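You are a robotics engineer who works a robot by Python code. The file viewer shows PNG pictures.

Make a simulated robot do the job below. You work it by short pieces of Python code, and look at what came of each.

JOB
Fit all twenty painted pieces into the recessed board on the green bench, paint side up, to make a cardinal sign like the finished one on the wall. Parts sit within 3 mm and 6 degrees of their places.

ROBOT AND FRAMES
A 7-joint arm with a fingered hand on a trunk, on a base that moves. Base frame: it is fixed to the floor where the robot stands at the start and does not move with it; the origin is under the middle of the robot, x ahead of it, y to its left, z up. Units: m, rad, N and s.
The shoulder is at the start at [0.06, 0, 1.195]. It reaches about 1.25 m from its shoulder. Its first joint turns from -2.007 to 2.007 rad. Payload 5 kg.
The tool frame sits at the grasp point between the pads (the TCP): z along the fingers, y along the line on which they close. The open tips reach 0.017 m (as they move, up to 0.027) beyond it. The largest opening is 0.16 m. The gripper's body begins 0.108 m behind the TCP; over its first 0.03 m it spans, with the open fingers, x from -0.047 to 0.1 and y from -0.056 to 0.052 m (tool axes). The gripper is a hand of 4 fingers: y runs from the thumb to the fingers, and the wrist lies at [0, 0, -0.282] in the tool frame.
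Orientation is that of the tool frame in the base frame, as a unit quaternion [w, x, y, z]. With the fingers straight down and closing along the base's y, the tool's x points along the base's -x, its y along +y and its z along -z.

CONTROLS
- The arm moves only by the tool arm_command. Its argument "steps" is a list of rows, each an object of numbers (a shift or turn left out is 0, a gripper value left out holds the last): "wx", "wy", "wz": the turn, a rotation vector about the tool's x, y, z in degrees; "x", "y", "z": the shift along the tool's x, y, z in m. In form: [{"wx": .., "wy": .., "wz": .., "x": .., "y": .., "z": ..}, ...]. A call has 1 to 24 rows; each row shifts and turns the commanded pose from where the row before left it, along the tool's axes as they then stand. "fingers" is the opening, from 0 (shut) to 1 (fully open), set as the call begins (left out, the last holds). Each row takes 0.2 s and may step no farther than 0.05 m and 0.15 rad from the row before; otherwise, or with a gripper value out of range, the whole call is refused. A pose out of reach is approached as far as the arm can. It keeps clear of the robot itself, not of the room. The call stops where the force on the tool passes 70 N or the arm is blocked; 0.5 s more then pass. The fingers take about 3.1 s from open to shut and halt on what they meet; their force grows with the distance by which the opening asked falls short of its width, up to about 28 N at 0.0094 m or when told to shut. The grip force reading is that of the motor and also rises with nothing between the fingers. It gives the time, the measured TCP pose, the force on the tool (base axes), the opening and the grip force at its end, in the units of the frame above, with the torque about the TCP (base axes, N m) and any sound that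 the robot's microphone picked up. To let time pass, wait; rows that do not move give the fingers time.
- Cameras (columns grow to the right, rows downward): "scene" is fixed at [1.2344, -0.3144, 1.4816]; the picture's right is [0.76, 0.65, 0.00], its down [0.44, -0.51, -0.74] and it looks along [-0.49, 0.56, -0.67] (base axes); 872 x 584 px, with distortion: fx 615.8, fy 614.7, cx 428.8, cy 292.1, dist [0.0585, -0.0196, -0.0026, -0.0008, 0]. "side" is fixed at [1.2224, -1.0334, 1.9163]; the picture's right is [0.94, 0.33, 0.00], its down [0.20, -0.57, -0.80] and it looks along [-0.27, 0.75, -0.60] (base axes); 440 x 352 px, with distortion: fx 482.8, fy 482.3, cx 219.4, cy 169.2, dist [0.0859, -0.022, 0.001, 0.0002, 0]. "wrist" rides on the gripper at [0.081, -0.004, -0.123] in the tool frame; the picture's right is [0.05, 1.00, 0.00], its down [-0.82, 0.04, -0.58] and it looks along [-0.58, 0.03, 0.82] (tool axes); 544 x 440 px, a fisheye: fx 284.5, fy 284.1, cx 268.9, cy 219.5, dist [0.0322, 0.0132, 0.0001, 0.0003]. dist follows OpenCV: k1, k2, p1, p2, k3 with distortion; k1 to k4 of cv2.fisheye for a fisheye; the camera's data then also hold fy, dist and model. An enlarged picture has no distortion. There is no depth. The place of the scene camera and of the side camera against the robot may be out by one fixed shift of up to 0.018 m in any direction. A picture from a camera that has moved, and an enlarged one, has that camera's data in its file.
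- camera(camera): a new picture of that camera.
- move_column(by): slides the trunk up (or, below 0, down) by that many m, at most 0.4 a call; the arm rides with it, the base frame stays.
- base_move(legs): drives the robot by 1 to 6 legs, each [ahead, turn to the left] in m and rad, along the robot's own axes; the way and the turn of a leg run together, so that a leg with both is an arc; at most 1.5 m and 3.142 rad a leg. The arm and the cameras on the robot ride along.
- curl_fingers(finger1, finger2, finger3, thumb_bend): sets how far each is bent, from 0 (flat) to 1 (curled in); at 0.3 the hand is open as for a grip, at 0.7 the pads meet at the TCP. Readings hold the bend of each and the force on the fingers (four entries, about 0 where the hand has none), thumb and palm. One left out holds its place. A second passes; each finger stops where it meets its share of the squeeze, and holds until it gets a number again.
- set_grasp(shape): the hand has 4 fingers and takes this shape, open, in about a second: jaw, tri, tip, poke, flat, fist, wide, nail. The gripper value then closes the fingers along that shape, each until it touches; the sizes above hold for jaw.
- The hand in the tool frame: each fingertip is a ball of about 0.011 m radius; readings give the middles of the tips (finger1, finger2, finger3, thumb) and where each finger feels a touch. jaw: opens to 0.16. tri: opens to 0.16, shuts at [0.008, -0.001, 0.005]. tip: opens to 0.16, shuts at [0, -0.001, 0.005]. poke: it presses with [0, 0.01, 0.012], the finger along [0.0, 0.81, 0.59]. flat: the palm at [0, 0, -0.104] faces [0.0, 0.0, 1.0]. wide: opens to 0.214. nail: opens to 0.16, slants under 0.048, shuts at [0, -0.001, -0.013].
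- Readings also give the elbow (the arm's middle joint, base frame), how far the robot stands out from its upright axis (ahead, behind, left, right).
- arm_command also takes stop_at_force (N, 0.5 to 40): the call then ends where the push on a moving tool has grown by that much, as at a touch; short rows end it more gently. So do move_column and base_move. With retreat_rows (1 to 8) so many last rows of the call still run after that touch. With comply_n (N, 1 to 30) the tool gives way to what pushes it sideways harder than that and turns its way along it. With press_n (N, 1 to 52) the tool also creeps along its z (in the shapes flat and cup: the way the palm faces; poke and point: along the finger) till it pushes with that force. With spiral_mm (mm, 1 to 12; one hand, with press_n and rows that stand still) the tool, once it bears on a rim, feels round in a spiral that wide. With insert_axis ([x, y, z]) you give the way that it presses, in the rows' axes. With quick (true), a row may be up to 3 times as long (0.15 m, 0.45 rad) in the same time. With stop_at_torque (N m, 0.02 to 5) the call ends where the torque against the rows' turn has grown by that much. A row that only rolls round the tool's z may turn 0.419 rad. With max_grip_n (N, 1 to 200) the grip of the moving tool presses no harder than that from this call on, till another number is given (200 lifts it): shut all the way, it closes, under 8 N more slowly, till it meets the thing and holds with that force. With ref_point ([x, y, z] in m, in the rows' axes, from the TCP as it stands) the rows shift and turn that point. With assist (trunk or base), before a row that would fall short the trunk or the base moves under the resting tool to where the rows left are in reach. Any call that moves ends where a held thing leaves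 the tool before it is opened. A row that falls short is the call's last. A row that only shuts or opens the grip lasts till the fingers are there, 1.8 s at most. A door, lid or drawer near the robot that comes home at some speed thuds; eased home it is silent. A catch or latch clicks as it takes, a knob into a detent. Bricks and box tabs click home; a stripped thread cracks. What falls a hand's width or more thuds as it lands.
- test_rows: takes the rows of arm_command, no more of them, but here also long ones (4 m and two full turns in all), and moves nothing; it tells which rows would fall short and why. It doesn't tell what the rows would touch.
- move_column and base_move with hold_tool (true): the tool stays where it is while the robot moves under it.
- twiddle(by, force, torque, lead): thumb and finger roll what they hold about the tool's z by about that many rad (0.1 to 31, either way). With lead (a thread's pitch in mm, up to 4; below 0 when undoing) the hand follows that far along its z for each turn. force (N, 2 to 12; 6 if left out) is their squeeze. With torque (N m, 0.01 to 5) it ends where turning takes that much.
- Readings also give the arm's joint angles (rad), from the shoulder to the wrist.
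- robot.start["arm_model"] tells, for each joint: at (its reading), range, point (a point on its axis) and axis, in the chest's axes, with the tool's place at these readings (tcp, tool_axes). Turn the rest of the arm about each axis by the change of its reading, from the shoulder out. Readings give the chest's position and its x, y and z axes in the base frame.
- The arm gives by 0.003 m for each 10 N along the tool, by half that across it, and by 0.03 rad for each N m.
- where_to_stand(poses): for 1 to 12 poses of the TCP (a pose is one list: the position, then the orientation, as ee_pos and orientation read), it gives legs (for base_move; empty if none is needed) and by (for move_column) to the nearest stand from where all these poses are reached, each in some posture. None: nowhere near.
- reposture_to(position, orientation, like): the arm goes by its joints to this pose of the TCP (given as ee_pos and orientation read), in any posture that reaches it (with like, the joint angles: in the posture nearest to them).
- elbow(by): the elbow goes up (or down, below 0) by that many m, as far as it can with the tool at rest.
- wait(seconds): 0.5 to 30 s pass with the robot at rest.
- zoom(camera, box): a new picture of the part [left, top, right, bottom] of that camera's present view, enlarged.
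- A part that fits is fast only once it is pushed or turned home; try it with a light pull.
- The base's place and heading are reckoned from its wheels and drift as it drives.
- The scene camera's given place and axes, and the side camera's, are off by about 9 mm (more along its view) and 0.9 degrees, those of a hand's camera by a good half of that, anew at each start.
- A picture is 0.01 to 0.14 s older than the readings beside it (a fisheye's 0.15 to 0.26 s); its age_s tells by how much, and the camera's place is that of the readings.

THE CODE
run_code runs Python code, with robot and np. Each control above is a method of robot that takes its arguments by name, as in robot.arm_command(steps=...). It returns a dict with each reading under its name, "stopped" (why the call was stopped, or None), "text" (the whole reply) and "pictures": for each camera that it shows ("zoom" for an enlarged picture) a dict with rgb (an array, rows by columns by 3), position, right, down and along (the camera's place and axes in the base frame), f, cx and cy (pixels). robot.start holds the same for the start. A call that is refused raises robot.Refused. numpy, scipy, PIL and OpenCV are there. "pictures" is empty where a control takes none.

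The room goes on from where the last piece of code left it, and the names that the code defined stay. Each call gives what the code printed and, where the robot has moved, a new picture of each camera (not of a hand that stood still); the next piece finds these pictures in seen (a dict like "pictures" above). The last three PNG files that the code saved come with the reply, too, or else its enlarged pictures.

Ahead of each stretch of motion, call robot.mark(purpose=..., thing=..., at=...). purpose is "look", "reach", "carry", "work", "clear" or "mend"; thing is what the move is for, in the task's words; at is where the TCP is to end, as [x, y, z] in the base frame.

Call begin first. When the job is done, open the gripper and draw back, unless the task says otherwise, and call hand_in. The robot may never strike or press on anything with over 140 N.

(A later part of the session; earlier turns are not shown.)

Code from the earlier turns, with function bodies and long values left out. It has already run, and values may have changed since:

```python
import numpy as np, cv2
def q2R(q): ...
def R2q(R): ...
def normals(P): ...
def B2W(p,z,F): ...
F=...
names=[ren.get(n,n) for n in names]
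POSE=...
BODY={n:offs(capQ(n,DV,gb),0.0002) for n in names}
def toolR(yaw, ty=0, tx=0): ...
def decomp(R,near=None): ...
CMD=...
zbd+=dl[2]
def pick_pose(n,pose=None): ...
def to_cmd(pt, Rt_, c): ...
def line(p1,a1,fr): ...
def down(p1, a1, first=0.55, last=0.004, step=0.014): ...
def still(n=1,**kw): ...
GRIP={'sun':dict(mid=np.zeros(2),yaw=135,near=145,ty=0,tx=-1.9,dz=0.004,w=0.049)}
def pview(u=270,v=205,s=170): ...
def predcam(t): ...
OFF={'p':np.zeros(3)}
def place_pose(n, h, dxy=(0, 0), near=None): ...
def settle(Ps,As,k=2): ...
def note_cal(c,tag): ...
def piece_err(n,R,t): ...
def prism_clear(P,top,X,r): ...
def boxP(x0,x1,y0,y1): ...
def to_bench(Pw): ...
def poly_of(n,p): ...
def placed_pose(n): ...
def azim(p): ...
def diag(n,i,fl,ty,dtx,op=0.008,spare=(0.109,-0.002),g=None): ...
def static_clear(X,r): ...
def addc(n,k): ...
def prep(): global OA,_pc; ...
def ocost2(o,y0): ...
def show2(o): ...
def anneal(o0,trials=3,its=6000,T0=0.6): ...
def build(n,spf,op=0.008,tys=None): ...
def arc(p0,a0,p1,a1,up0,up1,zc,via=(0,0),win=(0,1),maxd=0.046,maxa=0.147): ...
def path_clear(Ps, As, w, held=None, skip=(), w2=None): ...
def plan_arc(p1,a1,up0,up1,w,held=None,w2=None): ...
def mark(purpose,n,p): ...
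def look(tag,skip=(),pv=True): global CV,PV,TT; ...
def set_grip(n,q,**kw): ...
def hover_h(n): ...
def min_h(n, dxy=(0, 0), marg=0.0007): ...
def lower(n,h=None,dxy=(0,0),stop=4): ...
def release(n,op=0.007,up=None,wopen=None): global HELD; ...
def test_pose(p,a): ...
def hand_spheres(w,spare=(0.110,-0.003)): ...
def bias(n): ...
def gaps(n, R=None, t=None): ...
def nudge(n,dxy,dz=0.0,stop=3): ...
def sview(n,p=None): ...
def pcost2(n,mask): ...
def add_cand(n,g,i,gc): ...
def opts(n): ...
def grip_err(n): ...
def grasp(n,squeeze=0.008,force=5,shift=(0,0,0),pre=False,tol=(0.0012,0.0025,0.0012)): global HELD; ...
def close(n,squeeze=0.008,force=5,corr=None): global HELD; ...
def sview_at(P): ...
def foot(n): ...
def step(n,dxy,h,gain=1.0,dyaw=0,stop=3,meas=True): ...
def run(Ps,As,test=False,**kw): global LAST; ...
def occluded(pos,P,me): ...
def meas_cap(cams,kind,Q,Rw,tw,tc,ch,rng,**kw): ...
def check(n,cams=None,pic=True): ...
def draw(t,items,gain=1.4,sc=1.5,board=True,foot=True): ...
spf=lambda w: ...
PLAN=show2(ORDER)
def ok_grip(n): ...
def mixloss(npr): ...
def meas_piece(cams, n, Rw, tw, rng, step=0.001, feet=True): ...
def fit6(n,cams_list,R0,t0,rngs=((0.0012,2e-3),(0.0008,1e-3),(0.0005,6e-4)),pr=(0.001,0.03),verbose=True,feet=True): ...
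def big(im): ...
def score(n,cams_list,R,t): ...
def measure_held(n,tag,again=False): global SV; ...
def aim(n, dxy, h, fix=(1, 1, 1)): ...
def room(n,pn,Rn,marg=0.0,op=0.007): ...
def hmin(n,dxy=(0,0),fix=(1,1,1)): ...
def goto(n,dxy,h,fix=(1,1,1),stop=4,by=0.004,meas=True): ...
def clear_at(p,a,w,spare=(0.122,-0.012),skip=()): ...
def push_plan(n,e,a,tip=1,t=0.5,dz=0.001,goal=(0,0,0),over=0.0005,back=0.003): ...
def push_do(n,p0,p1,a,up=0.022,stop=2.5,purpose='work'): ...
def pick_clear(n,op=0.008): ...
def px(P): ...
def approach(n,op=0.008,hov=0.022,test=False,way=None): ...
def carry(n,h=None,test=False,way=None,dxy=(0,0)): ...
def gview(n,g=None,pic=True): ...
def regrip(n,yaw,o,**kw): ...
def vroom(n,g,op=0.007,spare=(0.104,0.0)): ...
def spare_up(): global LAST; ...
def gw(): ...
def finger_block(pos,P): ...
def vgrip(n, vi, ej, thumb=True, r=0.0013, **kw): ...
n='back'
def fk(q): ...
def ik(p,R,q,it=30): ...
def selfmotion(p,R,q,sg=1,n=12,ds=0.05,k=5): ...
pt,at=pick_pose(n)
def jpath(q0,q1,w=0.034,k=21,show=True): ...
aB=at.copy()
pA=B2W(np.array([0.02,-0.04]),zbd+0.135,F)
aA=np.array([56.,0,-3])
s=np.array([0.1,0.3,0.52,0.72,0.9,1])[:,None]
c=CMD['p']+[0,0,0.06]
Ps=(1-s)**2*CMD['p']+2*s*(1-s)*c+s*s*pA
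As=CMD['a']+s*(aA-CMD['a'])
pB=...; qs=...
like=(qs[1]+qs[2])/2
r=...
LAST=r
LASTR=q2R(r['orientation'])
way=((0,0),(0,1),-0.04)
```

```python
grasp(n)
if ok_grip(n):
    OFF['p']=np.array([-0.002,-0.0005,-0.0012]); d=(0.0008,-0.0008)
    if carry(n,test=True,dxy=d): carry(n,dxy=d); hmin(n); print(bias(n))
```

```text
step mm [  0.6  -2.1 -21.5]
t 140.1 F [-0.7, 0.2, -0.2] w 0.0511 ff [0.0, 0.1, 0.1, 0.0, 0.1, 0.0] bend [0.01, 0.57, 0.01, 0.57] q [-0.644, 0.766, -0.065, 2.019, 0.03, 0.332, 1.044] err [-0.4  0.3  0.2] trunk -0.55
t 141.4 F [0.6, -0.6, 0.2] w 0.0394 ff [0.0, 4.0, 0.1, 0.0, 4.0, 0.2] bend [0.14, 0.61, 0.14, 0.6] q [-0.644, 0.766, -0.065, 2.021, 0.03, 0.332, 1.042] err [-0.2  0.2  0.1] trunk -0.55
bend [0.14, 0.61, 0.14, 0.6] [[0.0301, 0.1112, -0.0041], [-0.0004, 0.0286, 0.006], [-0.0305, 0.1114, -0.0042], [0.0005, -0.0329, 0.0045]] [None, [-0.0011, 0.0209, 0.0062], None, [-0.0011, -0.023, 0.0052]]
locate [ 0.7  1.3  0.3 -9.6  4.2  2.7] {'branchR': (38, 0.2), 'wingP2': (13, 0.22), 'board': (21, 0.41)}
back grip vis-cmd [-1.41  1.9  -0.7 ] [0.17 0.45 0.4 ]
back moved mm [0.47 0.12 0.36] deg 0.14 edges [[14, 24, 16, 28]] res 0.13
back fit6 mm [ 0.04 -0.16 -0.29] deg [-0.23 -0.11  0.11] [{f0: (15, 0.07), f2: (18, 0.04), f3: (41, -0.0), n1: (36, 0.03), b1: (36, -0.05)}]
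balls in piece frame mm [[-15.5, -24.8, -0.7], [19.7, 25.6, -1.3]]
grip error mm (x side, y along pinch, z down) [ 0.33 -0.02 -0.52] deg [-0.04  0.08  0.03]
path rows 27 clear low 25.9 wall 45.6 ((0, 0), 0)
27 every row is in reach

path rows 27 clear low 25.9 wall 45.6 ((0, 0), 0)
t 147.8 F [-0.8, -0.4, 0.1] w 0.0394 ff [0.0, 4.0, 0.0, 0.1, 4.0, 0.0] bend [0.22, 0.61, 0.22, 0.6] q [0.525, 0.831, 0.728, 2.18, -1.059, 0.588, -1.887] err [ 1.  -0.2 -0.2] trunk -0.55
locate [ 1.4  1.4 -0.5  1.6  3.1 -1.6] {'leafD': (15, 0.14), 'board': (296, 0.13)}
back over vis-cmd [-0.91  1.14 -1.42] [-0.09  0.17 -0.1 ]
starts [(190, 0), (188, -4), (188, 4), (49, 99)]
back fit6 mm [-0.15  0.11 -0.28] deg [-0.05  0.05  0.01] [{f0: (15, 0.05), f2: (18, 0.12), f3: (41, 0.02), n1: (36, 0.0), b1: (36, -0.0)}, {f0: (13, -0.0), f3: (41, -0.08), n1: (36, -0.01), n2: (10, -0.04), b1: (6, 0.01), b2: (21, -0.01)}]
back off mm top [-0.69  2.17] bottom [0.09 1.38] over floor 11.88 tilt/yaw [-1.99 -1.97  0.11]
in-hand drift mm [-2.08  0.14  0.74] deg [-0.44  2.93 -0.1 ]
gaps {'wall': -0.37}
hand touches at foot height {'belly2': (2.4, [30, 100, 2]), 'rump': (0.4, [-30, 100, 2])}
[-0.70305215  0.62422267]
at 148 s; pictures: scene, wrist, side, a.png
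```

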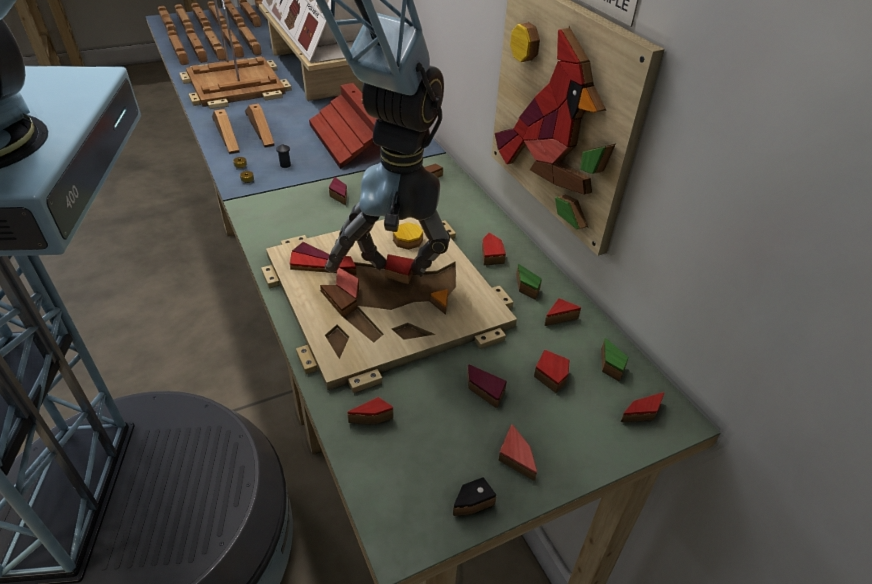

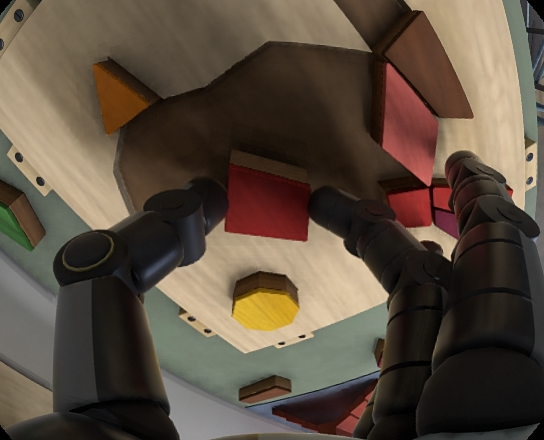

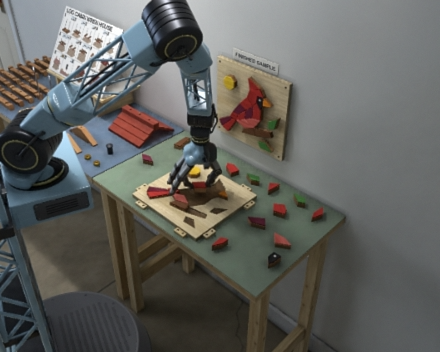

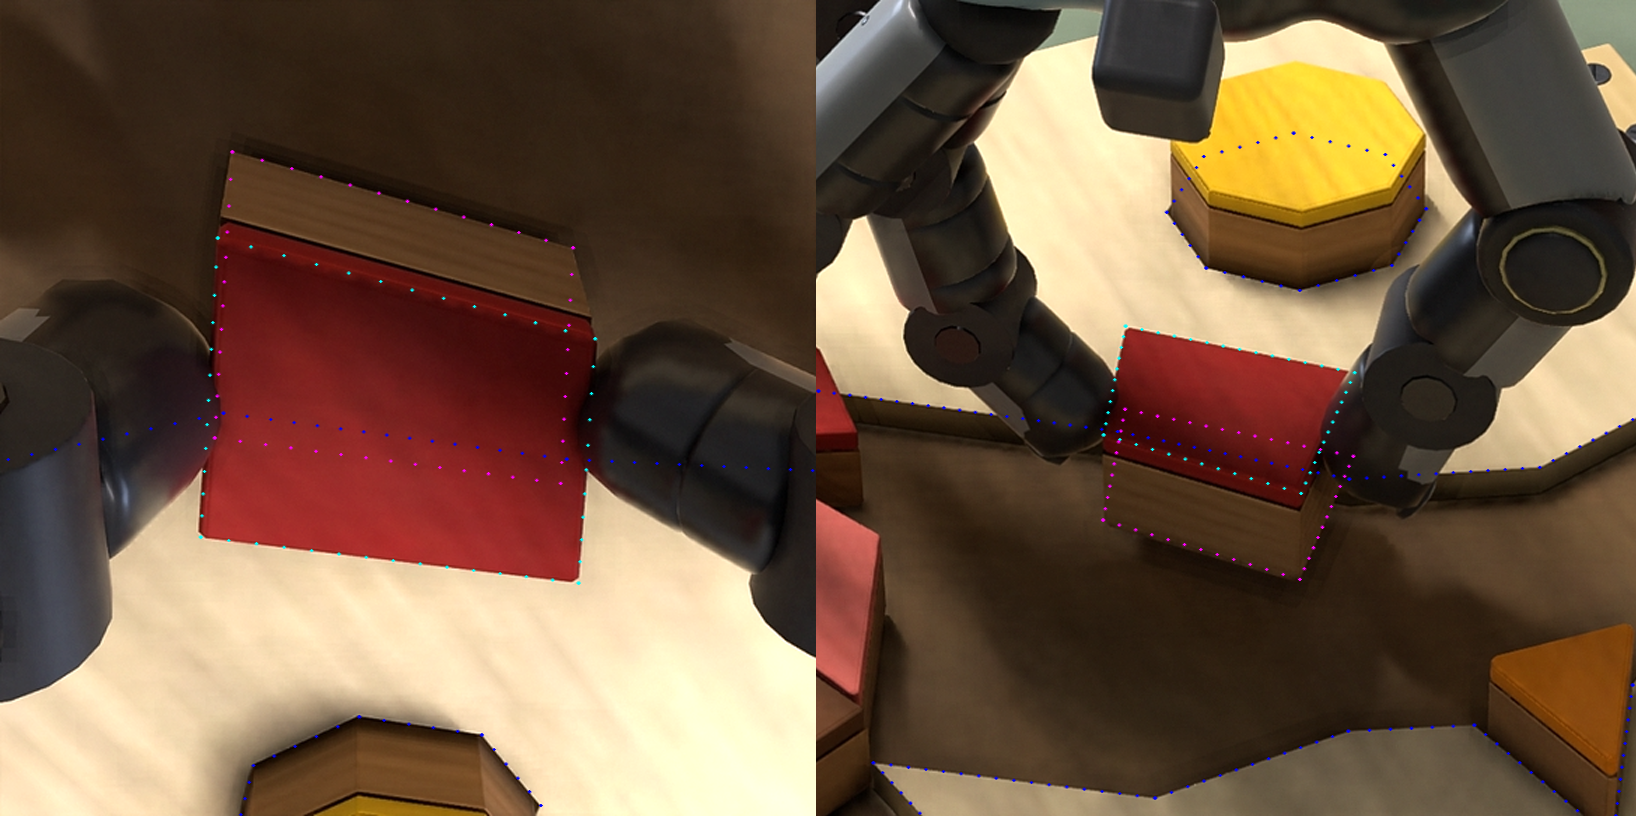

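```python
spare_up(); measure_held(n,'down'); hmin(n)
goto(n,(0.0007,-0.0006),0.0015,fix=(1,1,1),by=0.004);
```

```text
bend [0.15, 0.61, 0.16, 0.6] [[0.03, 0.1066, -0.0013], [-0.0004, 0.0286, 0.006], [-0.0301, 0.1074, -0.0018], [0.0005, -0.0329, 0.0045]] [0.0, 3.9, 0.0, 0.1, 4.1, 0.0]
locate [ 0.  -0.7 -0.2  1.7  2.5 -2.9] {'leafD': (16, 0.18), 'board': (294, 0.12)}
back down vis-cmd [-0.98  0.81 -1.45] [-0.16  0.16 -0.07]
starts [(179, 2), (178, 0), (178, -2), (167, 99)]
back fit6 mm [-0.03 -0.09  0.19] deg [-0.07 -0.34 -0.11] [{f0: (15, -0.0), f2: (19, 0.14), f3: (41, -0.02), n1: (36, 0.02), b1: (36, -0.05)}, {f0: (13, 0.05), f3: (41, -0.01), n1: (36, -0.04), n2: (9, -0.04), b1: (11, -0.04), b2: (23, -0.03)}]
back off mm top [-0.53  1.74] bottom [0.41 0.98] over floor 12.18 tilt/yaw [-1.93 -2.36 -0.09]
in-hand drift mm [ 0.13  0.05 -0.33] deg [0.24 0.26 0.13]
hand touches at foot height {}
step mm [  0.28  -2.86 -10.84] deg [0.18 3.03 0.28]
t 150.1 F [-0.1, -0.6, 0.0] w 0.1286 ff [0.1, 4.0, 0.0, 0.0, 4.0, 0.0] bend [0.15, 0.61, 0.15, 0.6] q [0.55, 0.845, 0.717, 2.197, -1.087, 0.524, -1.888] err [ 0.  -0.5  0.8] trunk -0.55
mean F [-0.07, -0.23, 0.0] touch [None, [-0.0004, 0.021, 0.006], None, [-0.0004, -0.0221, 0.0048]]
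locate [-1.  -0.   0.5  0.   0.8 -3.9] {'leafD': (10, 0.23), 'board': (250, 0.13)}
back down vis-cmd [-1.86  0.97 -0.93] [-0.22  0.03 -0.04]
starts [(216, 99), (208, 2), (201, 0), (201, -2)]
back fit6 mm [-0.08  0.02 -0.09] deg [ 0.18 -0.18 -0.16] [{f0: (15, 0.01), f2: (19, 0.16), f3: (41, -0.03), n1: (36, 0.01), b1: (36, -0.02)}, {f0: (13, 0.02), f3: (41, 0.0), n1: (36, 0.03), n2: (7, 0.02), b1: (36, -0.08), b2: (26, -0.01)}]
back off mm top [-0.25 -0.82] bottom [-0.16 -0.74] over floor 1.92 tilt/yaw [ 0.2  -0.22 -0.22]
in-hand drift mm [-0.06  0.05  0.1 ] deg [ 0.25 -0.07  0.14]
gaps {'wall': 0.85}
at 150 s; pictures: scene, wrist, side, a.png
```

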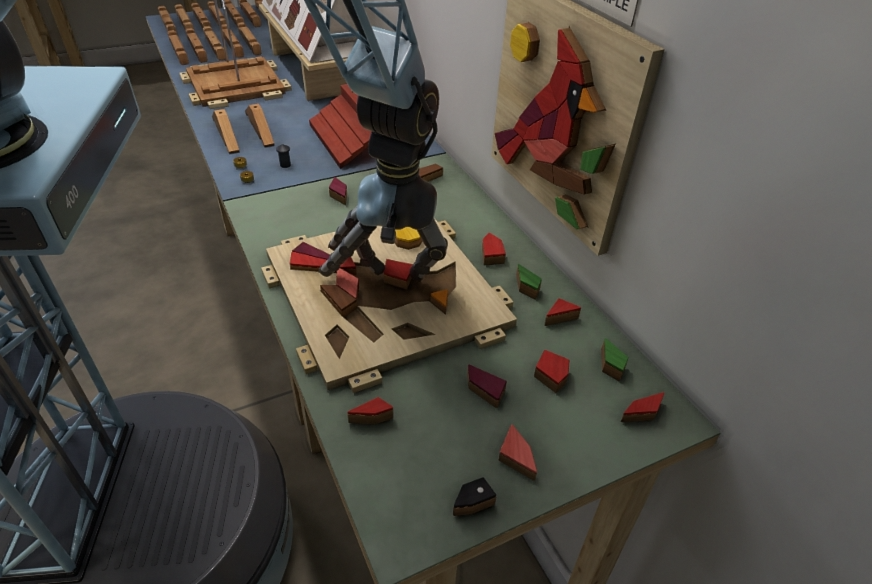

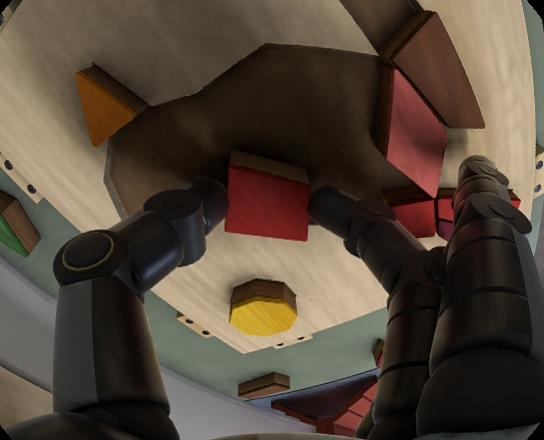

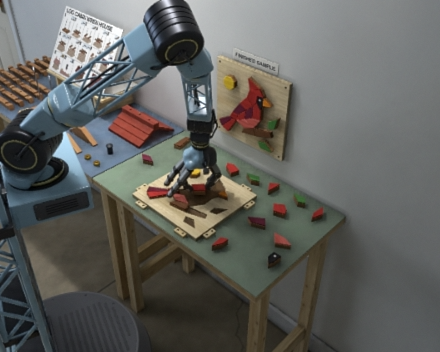

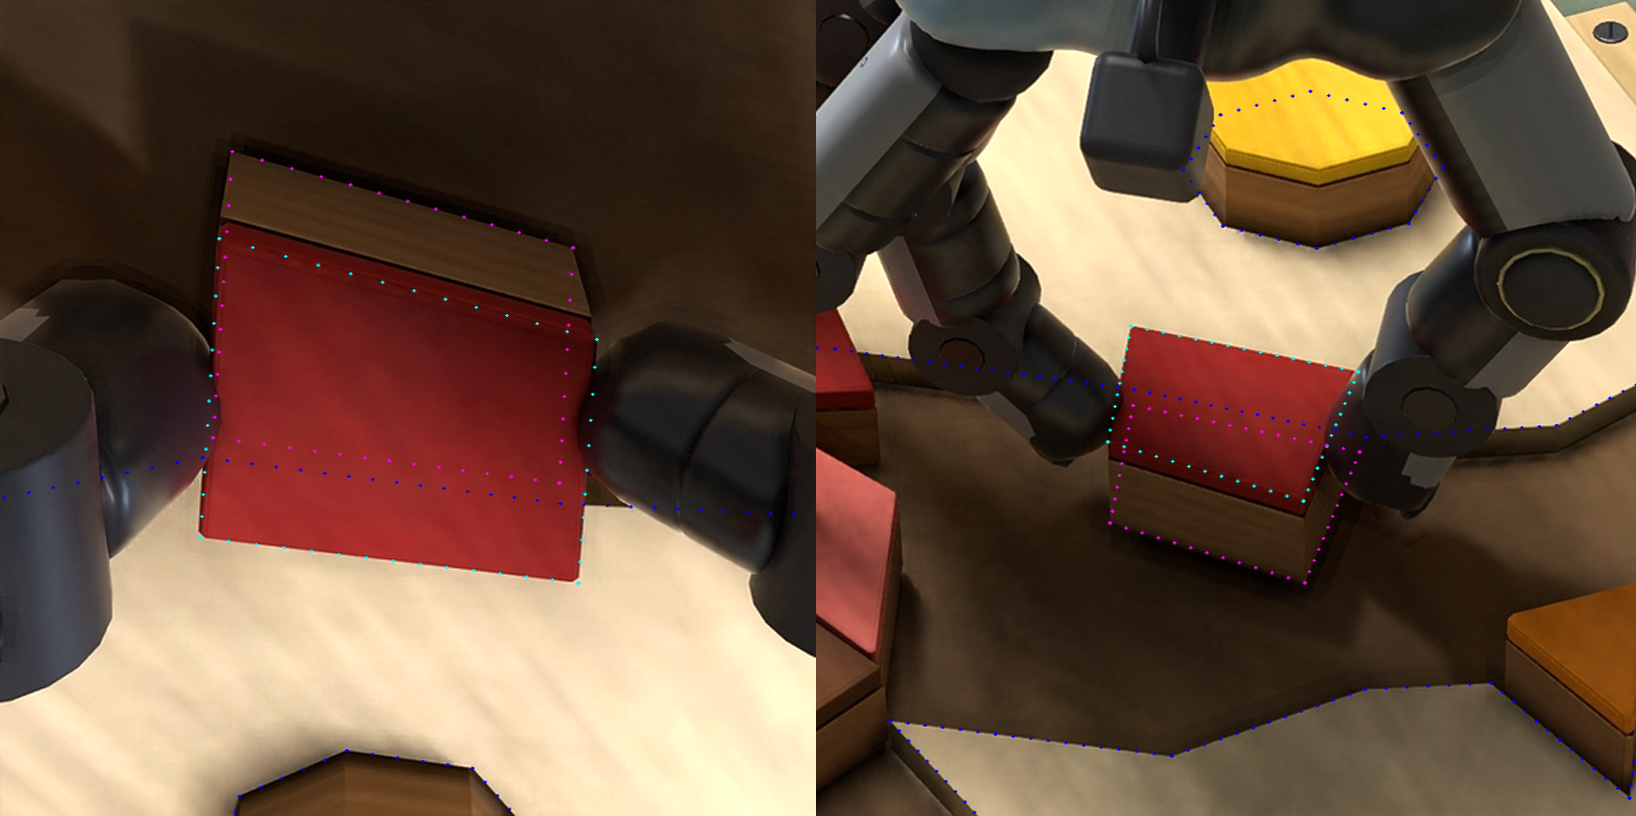

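```python
r=nudge(n,np.array([-0.0002,0.0005]),dz=-0.0017,stop=4); print(r['touch'])
```

```text
nudge mm [-0.04  1.24]
t 151.1 F [-0.4, 0.6, -0.7] w 0.1286 ff [0.0, 4.0, 0.0, 0.0, 4.0, 0.1] bend [0.15, 0.61, 0.15, 0.6] q [0.548, 0.846, 0.714, 2.196, -1.091, 0.522, -1.887] err [-0.7 -0.2  1.7] trunk -0.55
mean F [0.19, 0.45, -0.24]
locate [-0.5 -1.3  0.5 -0.1  0.5 -3.8] {'leafD': (9, 0.28), 'board': (261, 0.13)}
back home vis-cmd [-2.16 -0.17 -0.41] [-0.22  0.01 -0.03]
starts [(208, 2), (207, 0), (205, -2), (196, 99)]
back fit6 mm [-0.02  0.02 -0.05] deg [-0.01 -0.05  0.01] [{f0: (15, 0.04), f2: (18, 0.07), f3: (41, 0.01), n1: (36, 0.02), b1: (36, -0.01)}, {f0: (13, 0.0), f3: (41, -0.06), n1: (36, -0.01), n2: (7, -0.03), b1: (34, -0.04), b2: (26, 0.01)}]
back off mm top [-0.11 -0.65] bottom [-0.1  -0.61] over floor 0.56 tilt/yaw [ 0.08 -0.02 -0.06]
in-hand drift mm [-0.06 -0.08  0.18] deg [-0.22 -0.11 -0.15]
gaps {'wall': 0.88}
[None, [-0.0014, 0.0213, 0.0066], None, [-0.0006, -0.0228, 0.0047]]
at 151 s; pictures: scene, wrist, side, a.png
```

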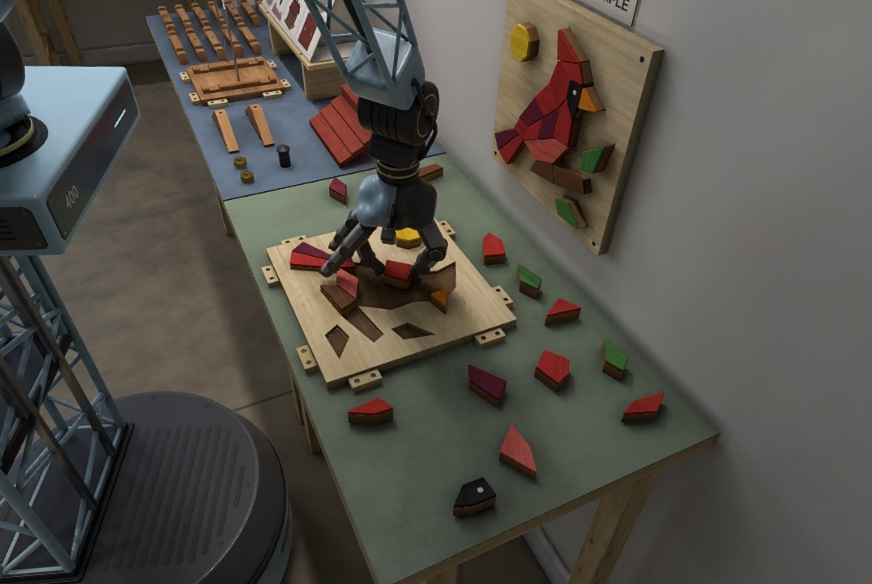

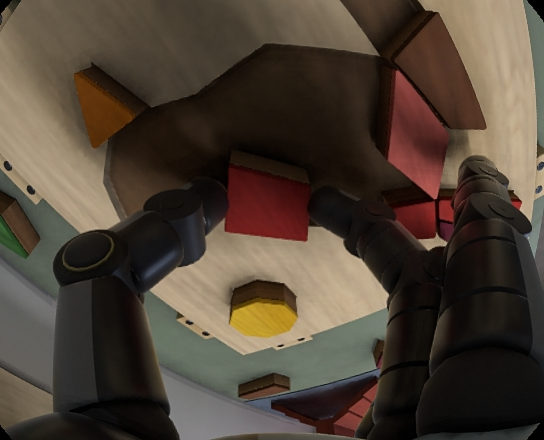

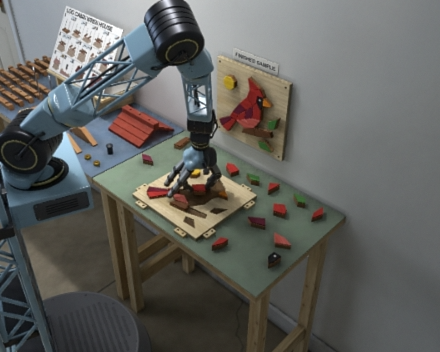

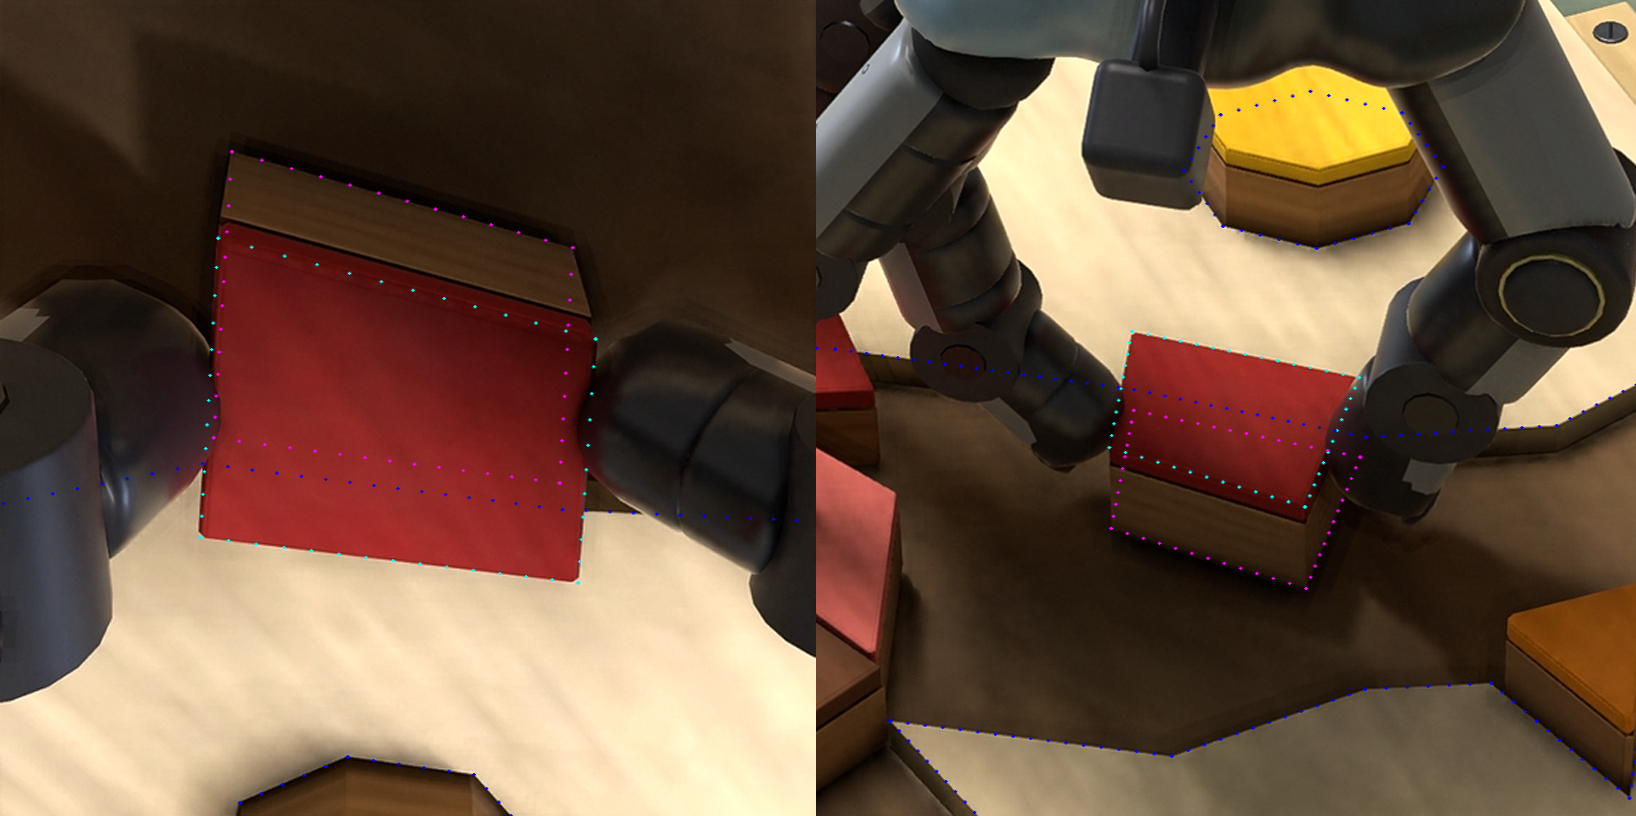

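```python
r=nudge(n,np.array([-0.0005,0.0004]),dz=-0.0002,stop=4)
e,h,rv=foot(n)
if np.linalg.norm(e-[-0.0003,0.0002])<0.0007: release(n)
```

```text
nudge mm [-0.4   1.01]
t 152.1 F [-1.0, -0.8, 0.2] w 0.1286 ff [0.1, 4.2, 0.1, 0.0, 4.0, 0.1] bend [0.15, 0.61, 0.15, 0.6] q [0.546, 0.848, 0.714, 2.194, -1.089, 0.524, -1.887] err [-1.1 -0.7 -0.8] trunk -0.55
mean F [0.48, -0.53, 0.33]
locate [ 0.   0.2 -0.5 -0.2  0.8 -3.5] {'leafD': (9, 0.23), 'board': (256, 0.13)}
back home vis-cmd [-2.    0.2  -0.85] [-0.2   0.01 -0.04]
starts [(194, 2), (193, 0), (192, -2), (173, 99)]
back fit6 mm [-0.01 -0.08  0.16] deg [-0.06 -0.21 -0.07] [{f0: (16, -0.0), f2: (19, 0.09), f3: (41, -0.02), n1: (36, 0.02), b1: (36, -0.04)}, {f0: (14, 0.02), f3: (41, -0.02), n1: (36, -0.03), n2: (7, -0.04), b1: (35, -0.08), b2: (26, -0.03)}]
back off mm top [-0.4   0.67] bottom [-0.34  0.59] over floor 0.17 tilt/yaw [-0.19 -0.16  0.12]
in-hand drift mm [ 0.14  0.03 -0.25] deg [-0.14  0.27 -0.15]
gaps {'wall': -0.12}
t 154.2 F [0.2, -0.4, 0.2] w 0.0497 ff [0.0, 0.0, 0.1, 0.0, 0.1, 0.0] bend [0.03, 0.57, 0.02, 0.57] q [0.581, 0.813, 0.763, 2.199, -1.035, 0.557, -1.93] err [-0.   1.   1.3] trunk -0.55
locate [-0.1  0.6 -2.4  0.6 -0.9 -3.5] {'leafD': (22, 0.13), 'board': (336, 0.14)}
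back up vis-cmd [-1.8   1.02 -3.28] [-0.2  -0.    0.06]
back fit6 mm [0.06 0.78 0.05] deg [-0.16  0.18  0.14] [{f0: (30, -0.02), f2: (34, 0.14), f3: (41, -0.03), n1: (36, 0.02), b1: (36, -0.06)}, {f0: (30, 0.05), f3: (41, -0.01), n1: (36, -0.03), n2: (34, -0.01), b1: (35, -0.08), b2: (34, -0.03)}]
back off mm top [-0.26  0.74] bottom [-0.3   0.65] over floor 0.06 tilt/yaw [-0.22  0.1   0.14]
back seated at [-0.18  0.8 ] 0.09
at 154 s; pictures: scene, wrist, side, a.png
```

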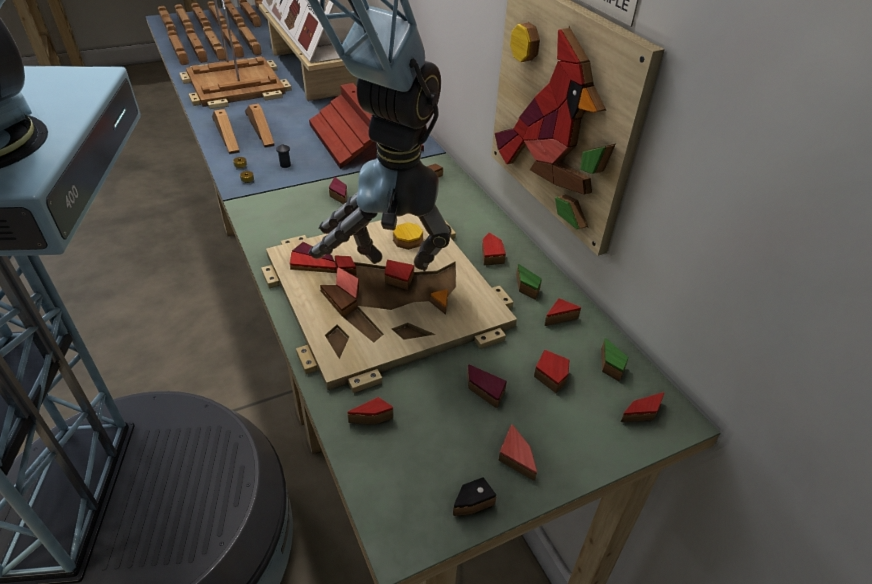

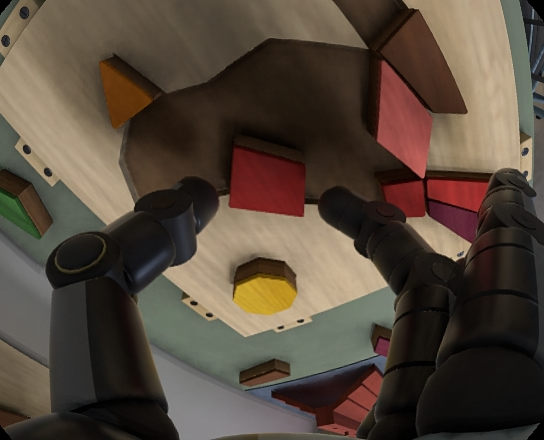

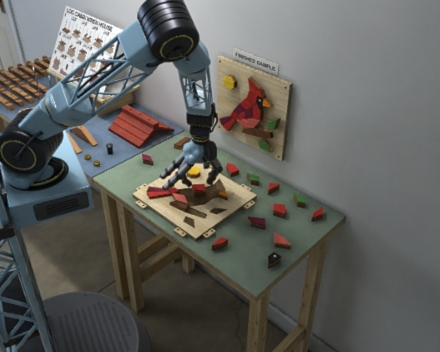

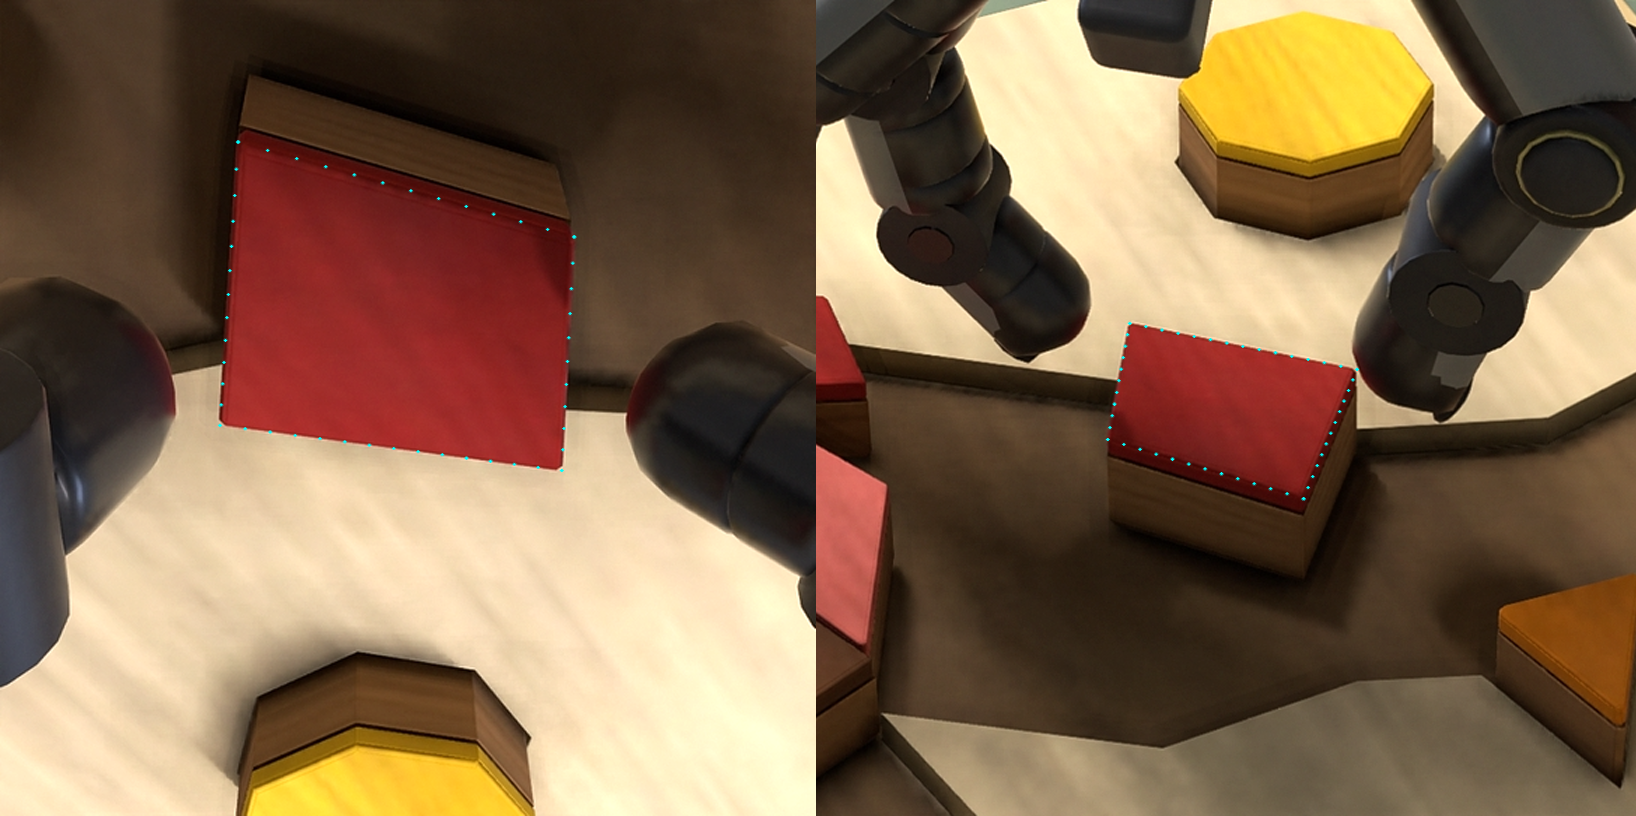

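```python
n='leafU'; print((BODY[n]*1000).round(1).tolist(),np.degrees(np.arctan2(*normals(BODY[n]).T[::-1])).round(1),np.degrees(POSE[n][2]),POSE[n])
print({k:PLAN[n][k] for k in ('yaw','ty','tx','dz','ypick','yplace','w','mid')})
set_grip(n,PLAN[n]); pick_clear(n)
GRIP[n]=regrip(n,114,-0.002*np.sign(1),ty=8,dz=0.004); print(); gview(n); pick_clear(n); vroom(n,GRIP[n],spare=(0.1,0.002))
```

```text
[[-18.7, 3.2], [-16.8, -23.9], [10.4, -16.1], [20.1, 30.4]] [-176.   -74.1  -11.8  125. ] 108.93854419313641 [0.28822003 0.2352239  1.90133628 0.00849691]
{'yaw': np.float64(108.0), 'ty': 8, 'tx': np.float64(-2.4854257707912746), 'dz': np.float64(0.0016), 'ypick': np.float64(216.9385441931364), 'yplace': np.float64(108.0), 'w': np.float64(0.03182648468017579), 'mid': array([-0.00212012, -0.00318314])}
leafU angles [216.9   8.   -2.5]
clearance mm {}
  wall 11.9 [-0.055 -0.012 -0.133  0.012]
clearance mm {'neck': (2.7, [30, 106, -1])}
  wall 11.9 [-0.055 -0.012 -0.133  0.012]
yaw 114 o -2.0 {'fa': 12.9, 'm1': 20.2, 'm2': 0.0, 'com': 3.6, 'w': 33.1} 
do -3.0 {'fa': 17.9, 'm1': 23.3, 'm2': 0.0, 'com': 5.2, 'w': 33.6, 'j1': 3.0, 'j2': 1.0}
do -1.5 {'fa': 15.4, 'm1': 21.7, 'm2': 0.0, 'com': 4.4, 'w': 33.4, 'j1': 3.0, 'j2': 1.0}
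do 0 {'fa': 12.9, 'm1': 20.2, 'm2': 0.0, 'com': 3.6, 'w': 33.1, 'j1': 3.0, 'j2': 1.0}
do 1.5 {'fa': 11.9, 'm1': 18.7, 'm2': 0.9, 'com': 2.4, 'w': 32.6, 'j1': 3.0, 'j2': 1.0}
do 3.0 {'fa': 11.9, 'm1': 17.2, 'm2': 2.4, 'com': 0.9, 'w': 32.1, 'j1': 3.0, 'j2': 1.0}
tool x (shift +x) points along [-0.91 -0.41]  do+ along [-0.91 -0.41]
leafU angles [222.9   8.   -2.5]
clearance mm {}
  wall 7.2 [ 0.         -0.05928447 -0.05701021  0.016     ]
clearance mm {'neck': (-1.8, [30, 106, -1])}
  wall 8.8 [-0.055 -0.012 -0.133  0.012]
{'board': (1.3, [6, -37, 17])}
at 154 s; pictures: g.png
```

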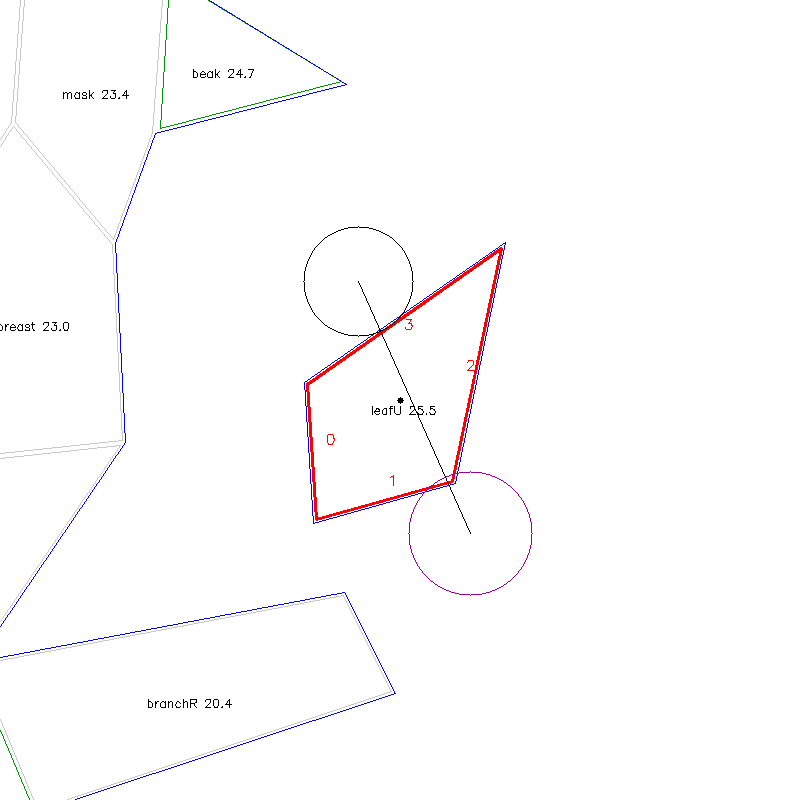

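```python
code='''
def pclear(n,g,op=0.008):
    old=GRIP.get(n); GRIP[n]=g; pt,at=pick_pose(n); GRIP[n]=old; R=toolR(*at); lo={}; wl=1
    for S in (hand_spheres(g['w']+op,(0.123,-0.013)),hand_spheres(g['w']-0.001,(0.107,-0.002))):
        X=to_bench(pt+S[:,:3]@R.T); c,cw=static_clear(X,S[:,3]); lo['static']=min(lo.get('static',1),c.min()); wl=min(wl,cw.min())
        for m in names:
            if m!=n and np.linalg.norm(POSE[m][:2]-POSE[n][:2])<0.2: lo[m]=min(lo.get(m,1),prism_clear(poly_of(m,POSE[m]),POSE[m][3]+0.017,X,S[:,3]).min())
    print('pick',round(at[0]),'wall',round(wl*1000,1),{k:round(float(v)*1000,1) for k,v in lo.items() if v<0.006},end=' place ')
'''
exec(code); open('lib.py','a').write(code)
for yaw,o in ((112,0.003),(115,0.003)):
    for ty in (0,4,8,12):
        for tx,dz in ((-2.5,0.0025),(-4,0.003)):
            g=regrip(n,yaw,o,ty=ty,dz=dz,tx=tx); print('ty',ty,'tx',tx,end=' '); pclear(n,g); vroom(n,g,spare=(0.1,0.002))
```

```text
yaw 112 o 3.0 {'fa': 15.3, 'm1': 16.0, 'm2': 5.5, 'com': 1.1, 'w': 31.5} ty 0 tx -2.5 pick 221 wall -13.5 {'crest': 4.5, 'neck': 3.8} place {'board': (-1.0, [-6, -36, 17])}
yaw 112 o 3.0 {'fa': 15.3, 'm1': 16.0, 'm2': 5.5, 'com': 1.1, 'w': 31.5} ty 0 tx -4 pick 221 wall -18.4 {'neck': 5.4} place {'board': (0.4, [-6, -36, 17])}
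yaw 112 o 3.0 {'fa': 15.3, 'm1': 16.0, 'm2': 5.5, 'com': 1.1, 'w': 31.5} ty 4 tx -2.5 pick 221 wall 1.7 {'neck': 2.4} place {'board': (-0.6, [6, -36, 17])}
yaw 112 o 3.0 {'fa': 15.3, 'm1': 16.0, 'm2': 5.5, 'com': 1.1, 'w': 31.5} ty 4 tx -4 pick 221 wall -3.2 {'static': 5.9, 'neck': 3.8} place {'board': (0.8, [6, -36, 17])}
yaw 112 o 3.0 {'fa': 15.3, 'm1': 16.0, 'm2': 5.5, 'com': 1.1, 'w': 31.5} ty 8 tx -2.5 pick 221 wall 12.1 {'neck': 1.1} place {'board': (-0.2, [6, -36, 17])}
yaw 112 o 3.0 {'fa': 15.3, 'm1': 16.0, 'm2': 5.5, 'com': 1.1, 'w': 31.5} ty 8 tx -4 pick 221 wall 9.7 {'static': 5.6, 'neck': 2.4} place {'board': (1.2, [6, -36, 17])}
yaw 112 o 3.0 {'fa': 15.3, 'm1': 16.0, 'm2': 5.5, 'com': 1.1, 'w': 31.5} ty 12 tx -2.5 pick 221 wall 16.2 {'neck': 0.1} place {'board': (0.0, [6, -36, 17])}
yaw 112 o 3.0 {'fa': 15.3, 'm1': 16.0, 'm2': 5.5, 'com': 1.1, 'w': 31.5} ty 12 tx -4 pick 221 wall 15.3 {'static': 5.4, 'neck': 1.2} place {'board': (1.4, [6, -36, 17])}
yaw 115 o 3.0 {'fa': 10.3, 'm1': 14.7, 'm2': 4.0, 'com': 1.2, 'w': 31.5} ty 0 tx -2.5 pick 224 wall -14.2 {'neck': 2.4} place {'board': (-1.0, [-6, -36, 17])}
yaw 115 o 3.0 {'fa': 10.3, 'm1': 14.7, 'm2': 4.0, 'com': 1.2, 'w': 31.5} ty 0 tx -4 pick 224 wall -19.4 {'neck': 4.2} place {'board': (0.4, [-6, -36, 17])}
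yaw 115 o 3.0 {'fa': 10.3, 'm1': 14.7, 'm2': 4.0, 'com': 1.2, 'w': 31.5} ty 4 tx -2.5 pick 224 wall 0.3 {'neck': 0.8} place {'board': (-0.6, [6, -36, 17])}
yaw 115 o 3.0 {'fa': 10.3, 'm1': 14.7, 'm2': 4.0, 'com': 1.2, 'w': 31.5} ty 4 tx -4 pick 224 wall -4.9 {'static': 5.9, 'neck': 2.4} place {'board': (0.8, [6, -36, 17])}
yaw 115 o 3.0 {'fa': 10.3, 'm1': 14.7, 'm2': 4.0, 'com': 1.2, 'w': 31.5} ty 8 tx -2.5 pick 224 wall 10.1 {'neck': -0.7} place {'board': (-0.2, [6, -36, 17])}
yaw 115 o 3.0 {'fa': 10.3, 'm1': 14.7, 'm2': 4.0, 'com': 1.2, 'w': 31.5} ty 8 tx -4 pick 224 wall 9.0 {'static': 5.6, 'neck': 0.8} place {'board': (1.2, [6, -36, 17])}
yaw 115 o 3.0 {'fa': 10.3, 'm1': 14.7, 'm2': 4.0, 'com': 1.2, 'w': 31.5} ty 12 tx -2.5 pick 224 wall 13.2 {'neck': -1.9} place {'board': (0.0, [6, -36, 17])}
yaw 115 o 3.0 {'fa': 10.3, 'm1': 14.7, 'm2': 4.0, 'com': 1.2, 'w': 31.5} ty 12 tx -4 pick 224 wall 12.1 {'static': 5.4, 'neck': -0.6} place {'board': (1.4, [6, -36, 17])}
at 154 s; pictures: none, as the robot has not moved
```

```python
GRIP[n]=regrip(n,113.5,0.0028,ty=8,dz=0.0028,tx=-3.2); pclear(n,GRIP[n]); vroom(n,GRIP[n],spare=(0.1,0.002))
OFF['p']=np.array([-0.001,0.0005,-0.002])
if approach(n,test=True): approach(n)
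```

```text
yaw 113.5 o 2.8 {'fa': 12.8, 'm1': 15.5, 'm2': 4.5, 'com': 0.9, 'w': 31.5} pick 222 wall 10.9 {'neck': 0.8} place {'board': (0.5, [6, -36, 17])}
path rows 12 clear low 13.1 wall 9.1 ((0, 0), 0)
12 every row is in reach

path rows 12 clear low 13.1 wall 9.1 ((0, 0), 0)
t 157.1 F [-0.4, -0.1, -0.2] w 0.0391 ff [0.0, 0.0, 0.0, 0.0, 0.1, 0.0] bend [0.01, 0.6, 0.02, 0.61] q [0.682, 1.23, 0.845, 1.262, -0.78, 1.0, -2.473] err [-0.   1.  -0.5] trunk -0.55
locate [-0.2 -0.3 -0.2  5.5  1.9  1.8] {'neck': (48, 0.61), 'wingR': (48, 0.43), 'wingP1': (16, 0.21), 'crest': (12, 0.27), 'board': (43, 0.09)}
leafU hover vis-cmd [-1.5   0.66 -1.63] [ 0.12  0.33 -0.  ]
leafU moved mm [ 0.26 -0.16  0.26] deg 0.23 edges [[14, 15, 28, 28]] res 0.13
at 157 s; pictures: scene, wrist, side, a.png
```

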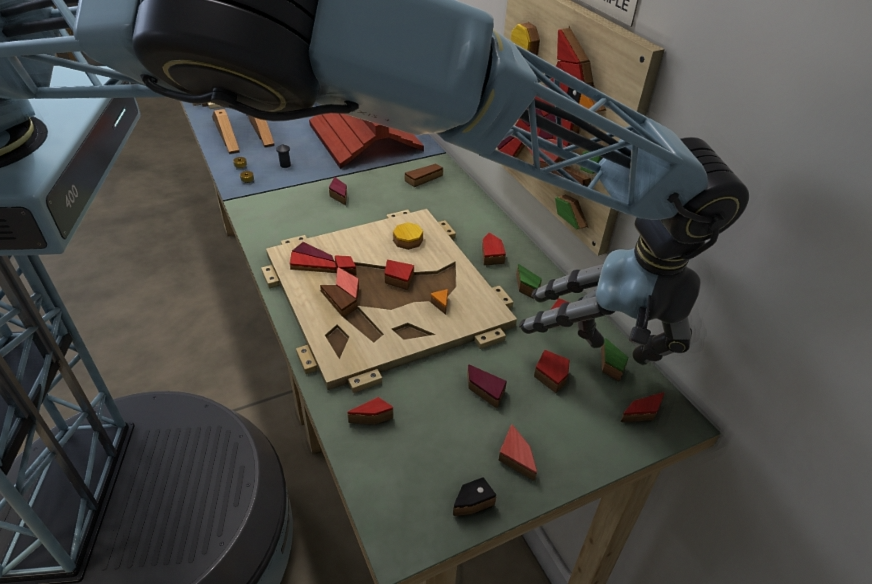

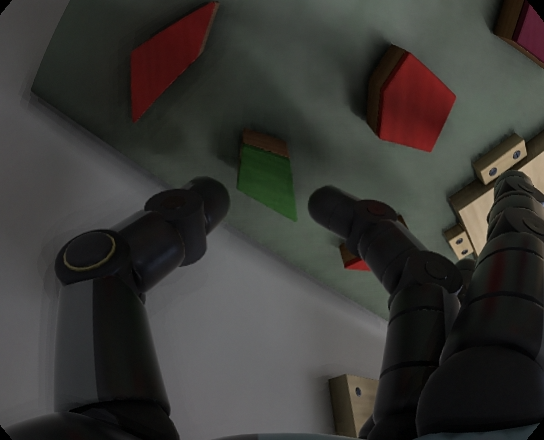

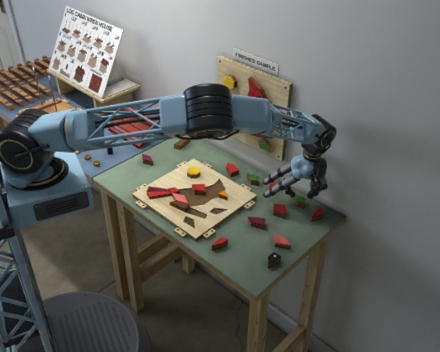

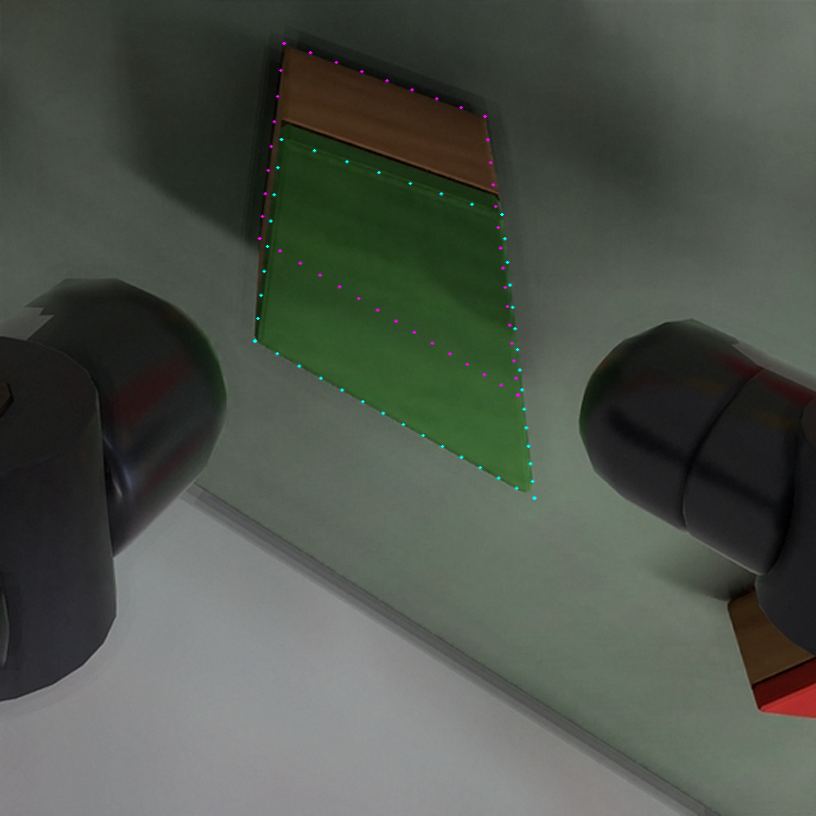

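```python
print(LAST['elbow']); grasp(n); print(ok_grip(n)); PVg=PV
```

```text
[0.8595, -0.0776, 1.3355]
step mm [  0.7  -0.4 -22.1]
t 158.5 F [-0.3, -0.5, 0.4] w 0.0391 ff [0.0, 0.0, 0.0, 0.0, 0.1, 0.0] bend [0.01, 0.6, 0.02, 0.61] q [0.675, 1.26, 0.838, 1.25, -0.799, 0.993, -2.468] err [-0.3 -0.  -1. ] trunk -0.55
t 159.9 F [-0.2, -0.2, 0.3] w 0.0276 ff [0.1, 2.3, 0.1, 0.0, 2.1, 0.0] bend [0.12, 0.63, 0.14, 0.63] q [0.675, 1.26, 0.838, 1.25, -0.799, 0.991, -2.468] err [-0.2 -0.1 -0.9] trunk -0.55
bend [0.12, 0.63, 0.14, 0.63] [[0.0299, 0.1132, -0.0063], [-0.0006, 0.024, 0.0064], [-0.0301, 0.1105, -0.0045], [0.0, -0.0265, 0.0034]] [None, [-0.0021, 0.0157, 0.0063], None, [-0.0006, -0.0155, 0.0057]]
locate [ 0.4 -1.1 -0.9  1.6  5.8 -0.9] {'neck': (48, 0.56), 'crest': (15, 0.27), 'wingR': (48, 0.3), 'board': (13, 0.85)}
leafU grip vis-cmd [-1.61 -0.26 -2.22] [-0.04  0.19 -0.29]
leafU moved mm [-1.46 -0.78 -0.27] deg -0.84 edges [[14, 14, 28, 24]] res 0.09
leafU fit6 mm [-0.22  0.12 -0.07] deg [ 0.25  0.01 -0.06] [{f2: (41, 0.01), f3: (26, 0.01), n0: (21, 0.04), b0: (21, -0.04)}]
balls in piece frame mm [[-11.7, 17.4, -2.7], [8.2, -29.1, -3.0]]
grip error mm (x side, y along pinch, z down) [ 1.2  -1.24  0.32] deg [ 0.68 -0.14 -0.28]
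False
at 160 s; pictures: scene, wrist, side, a.png
```

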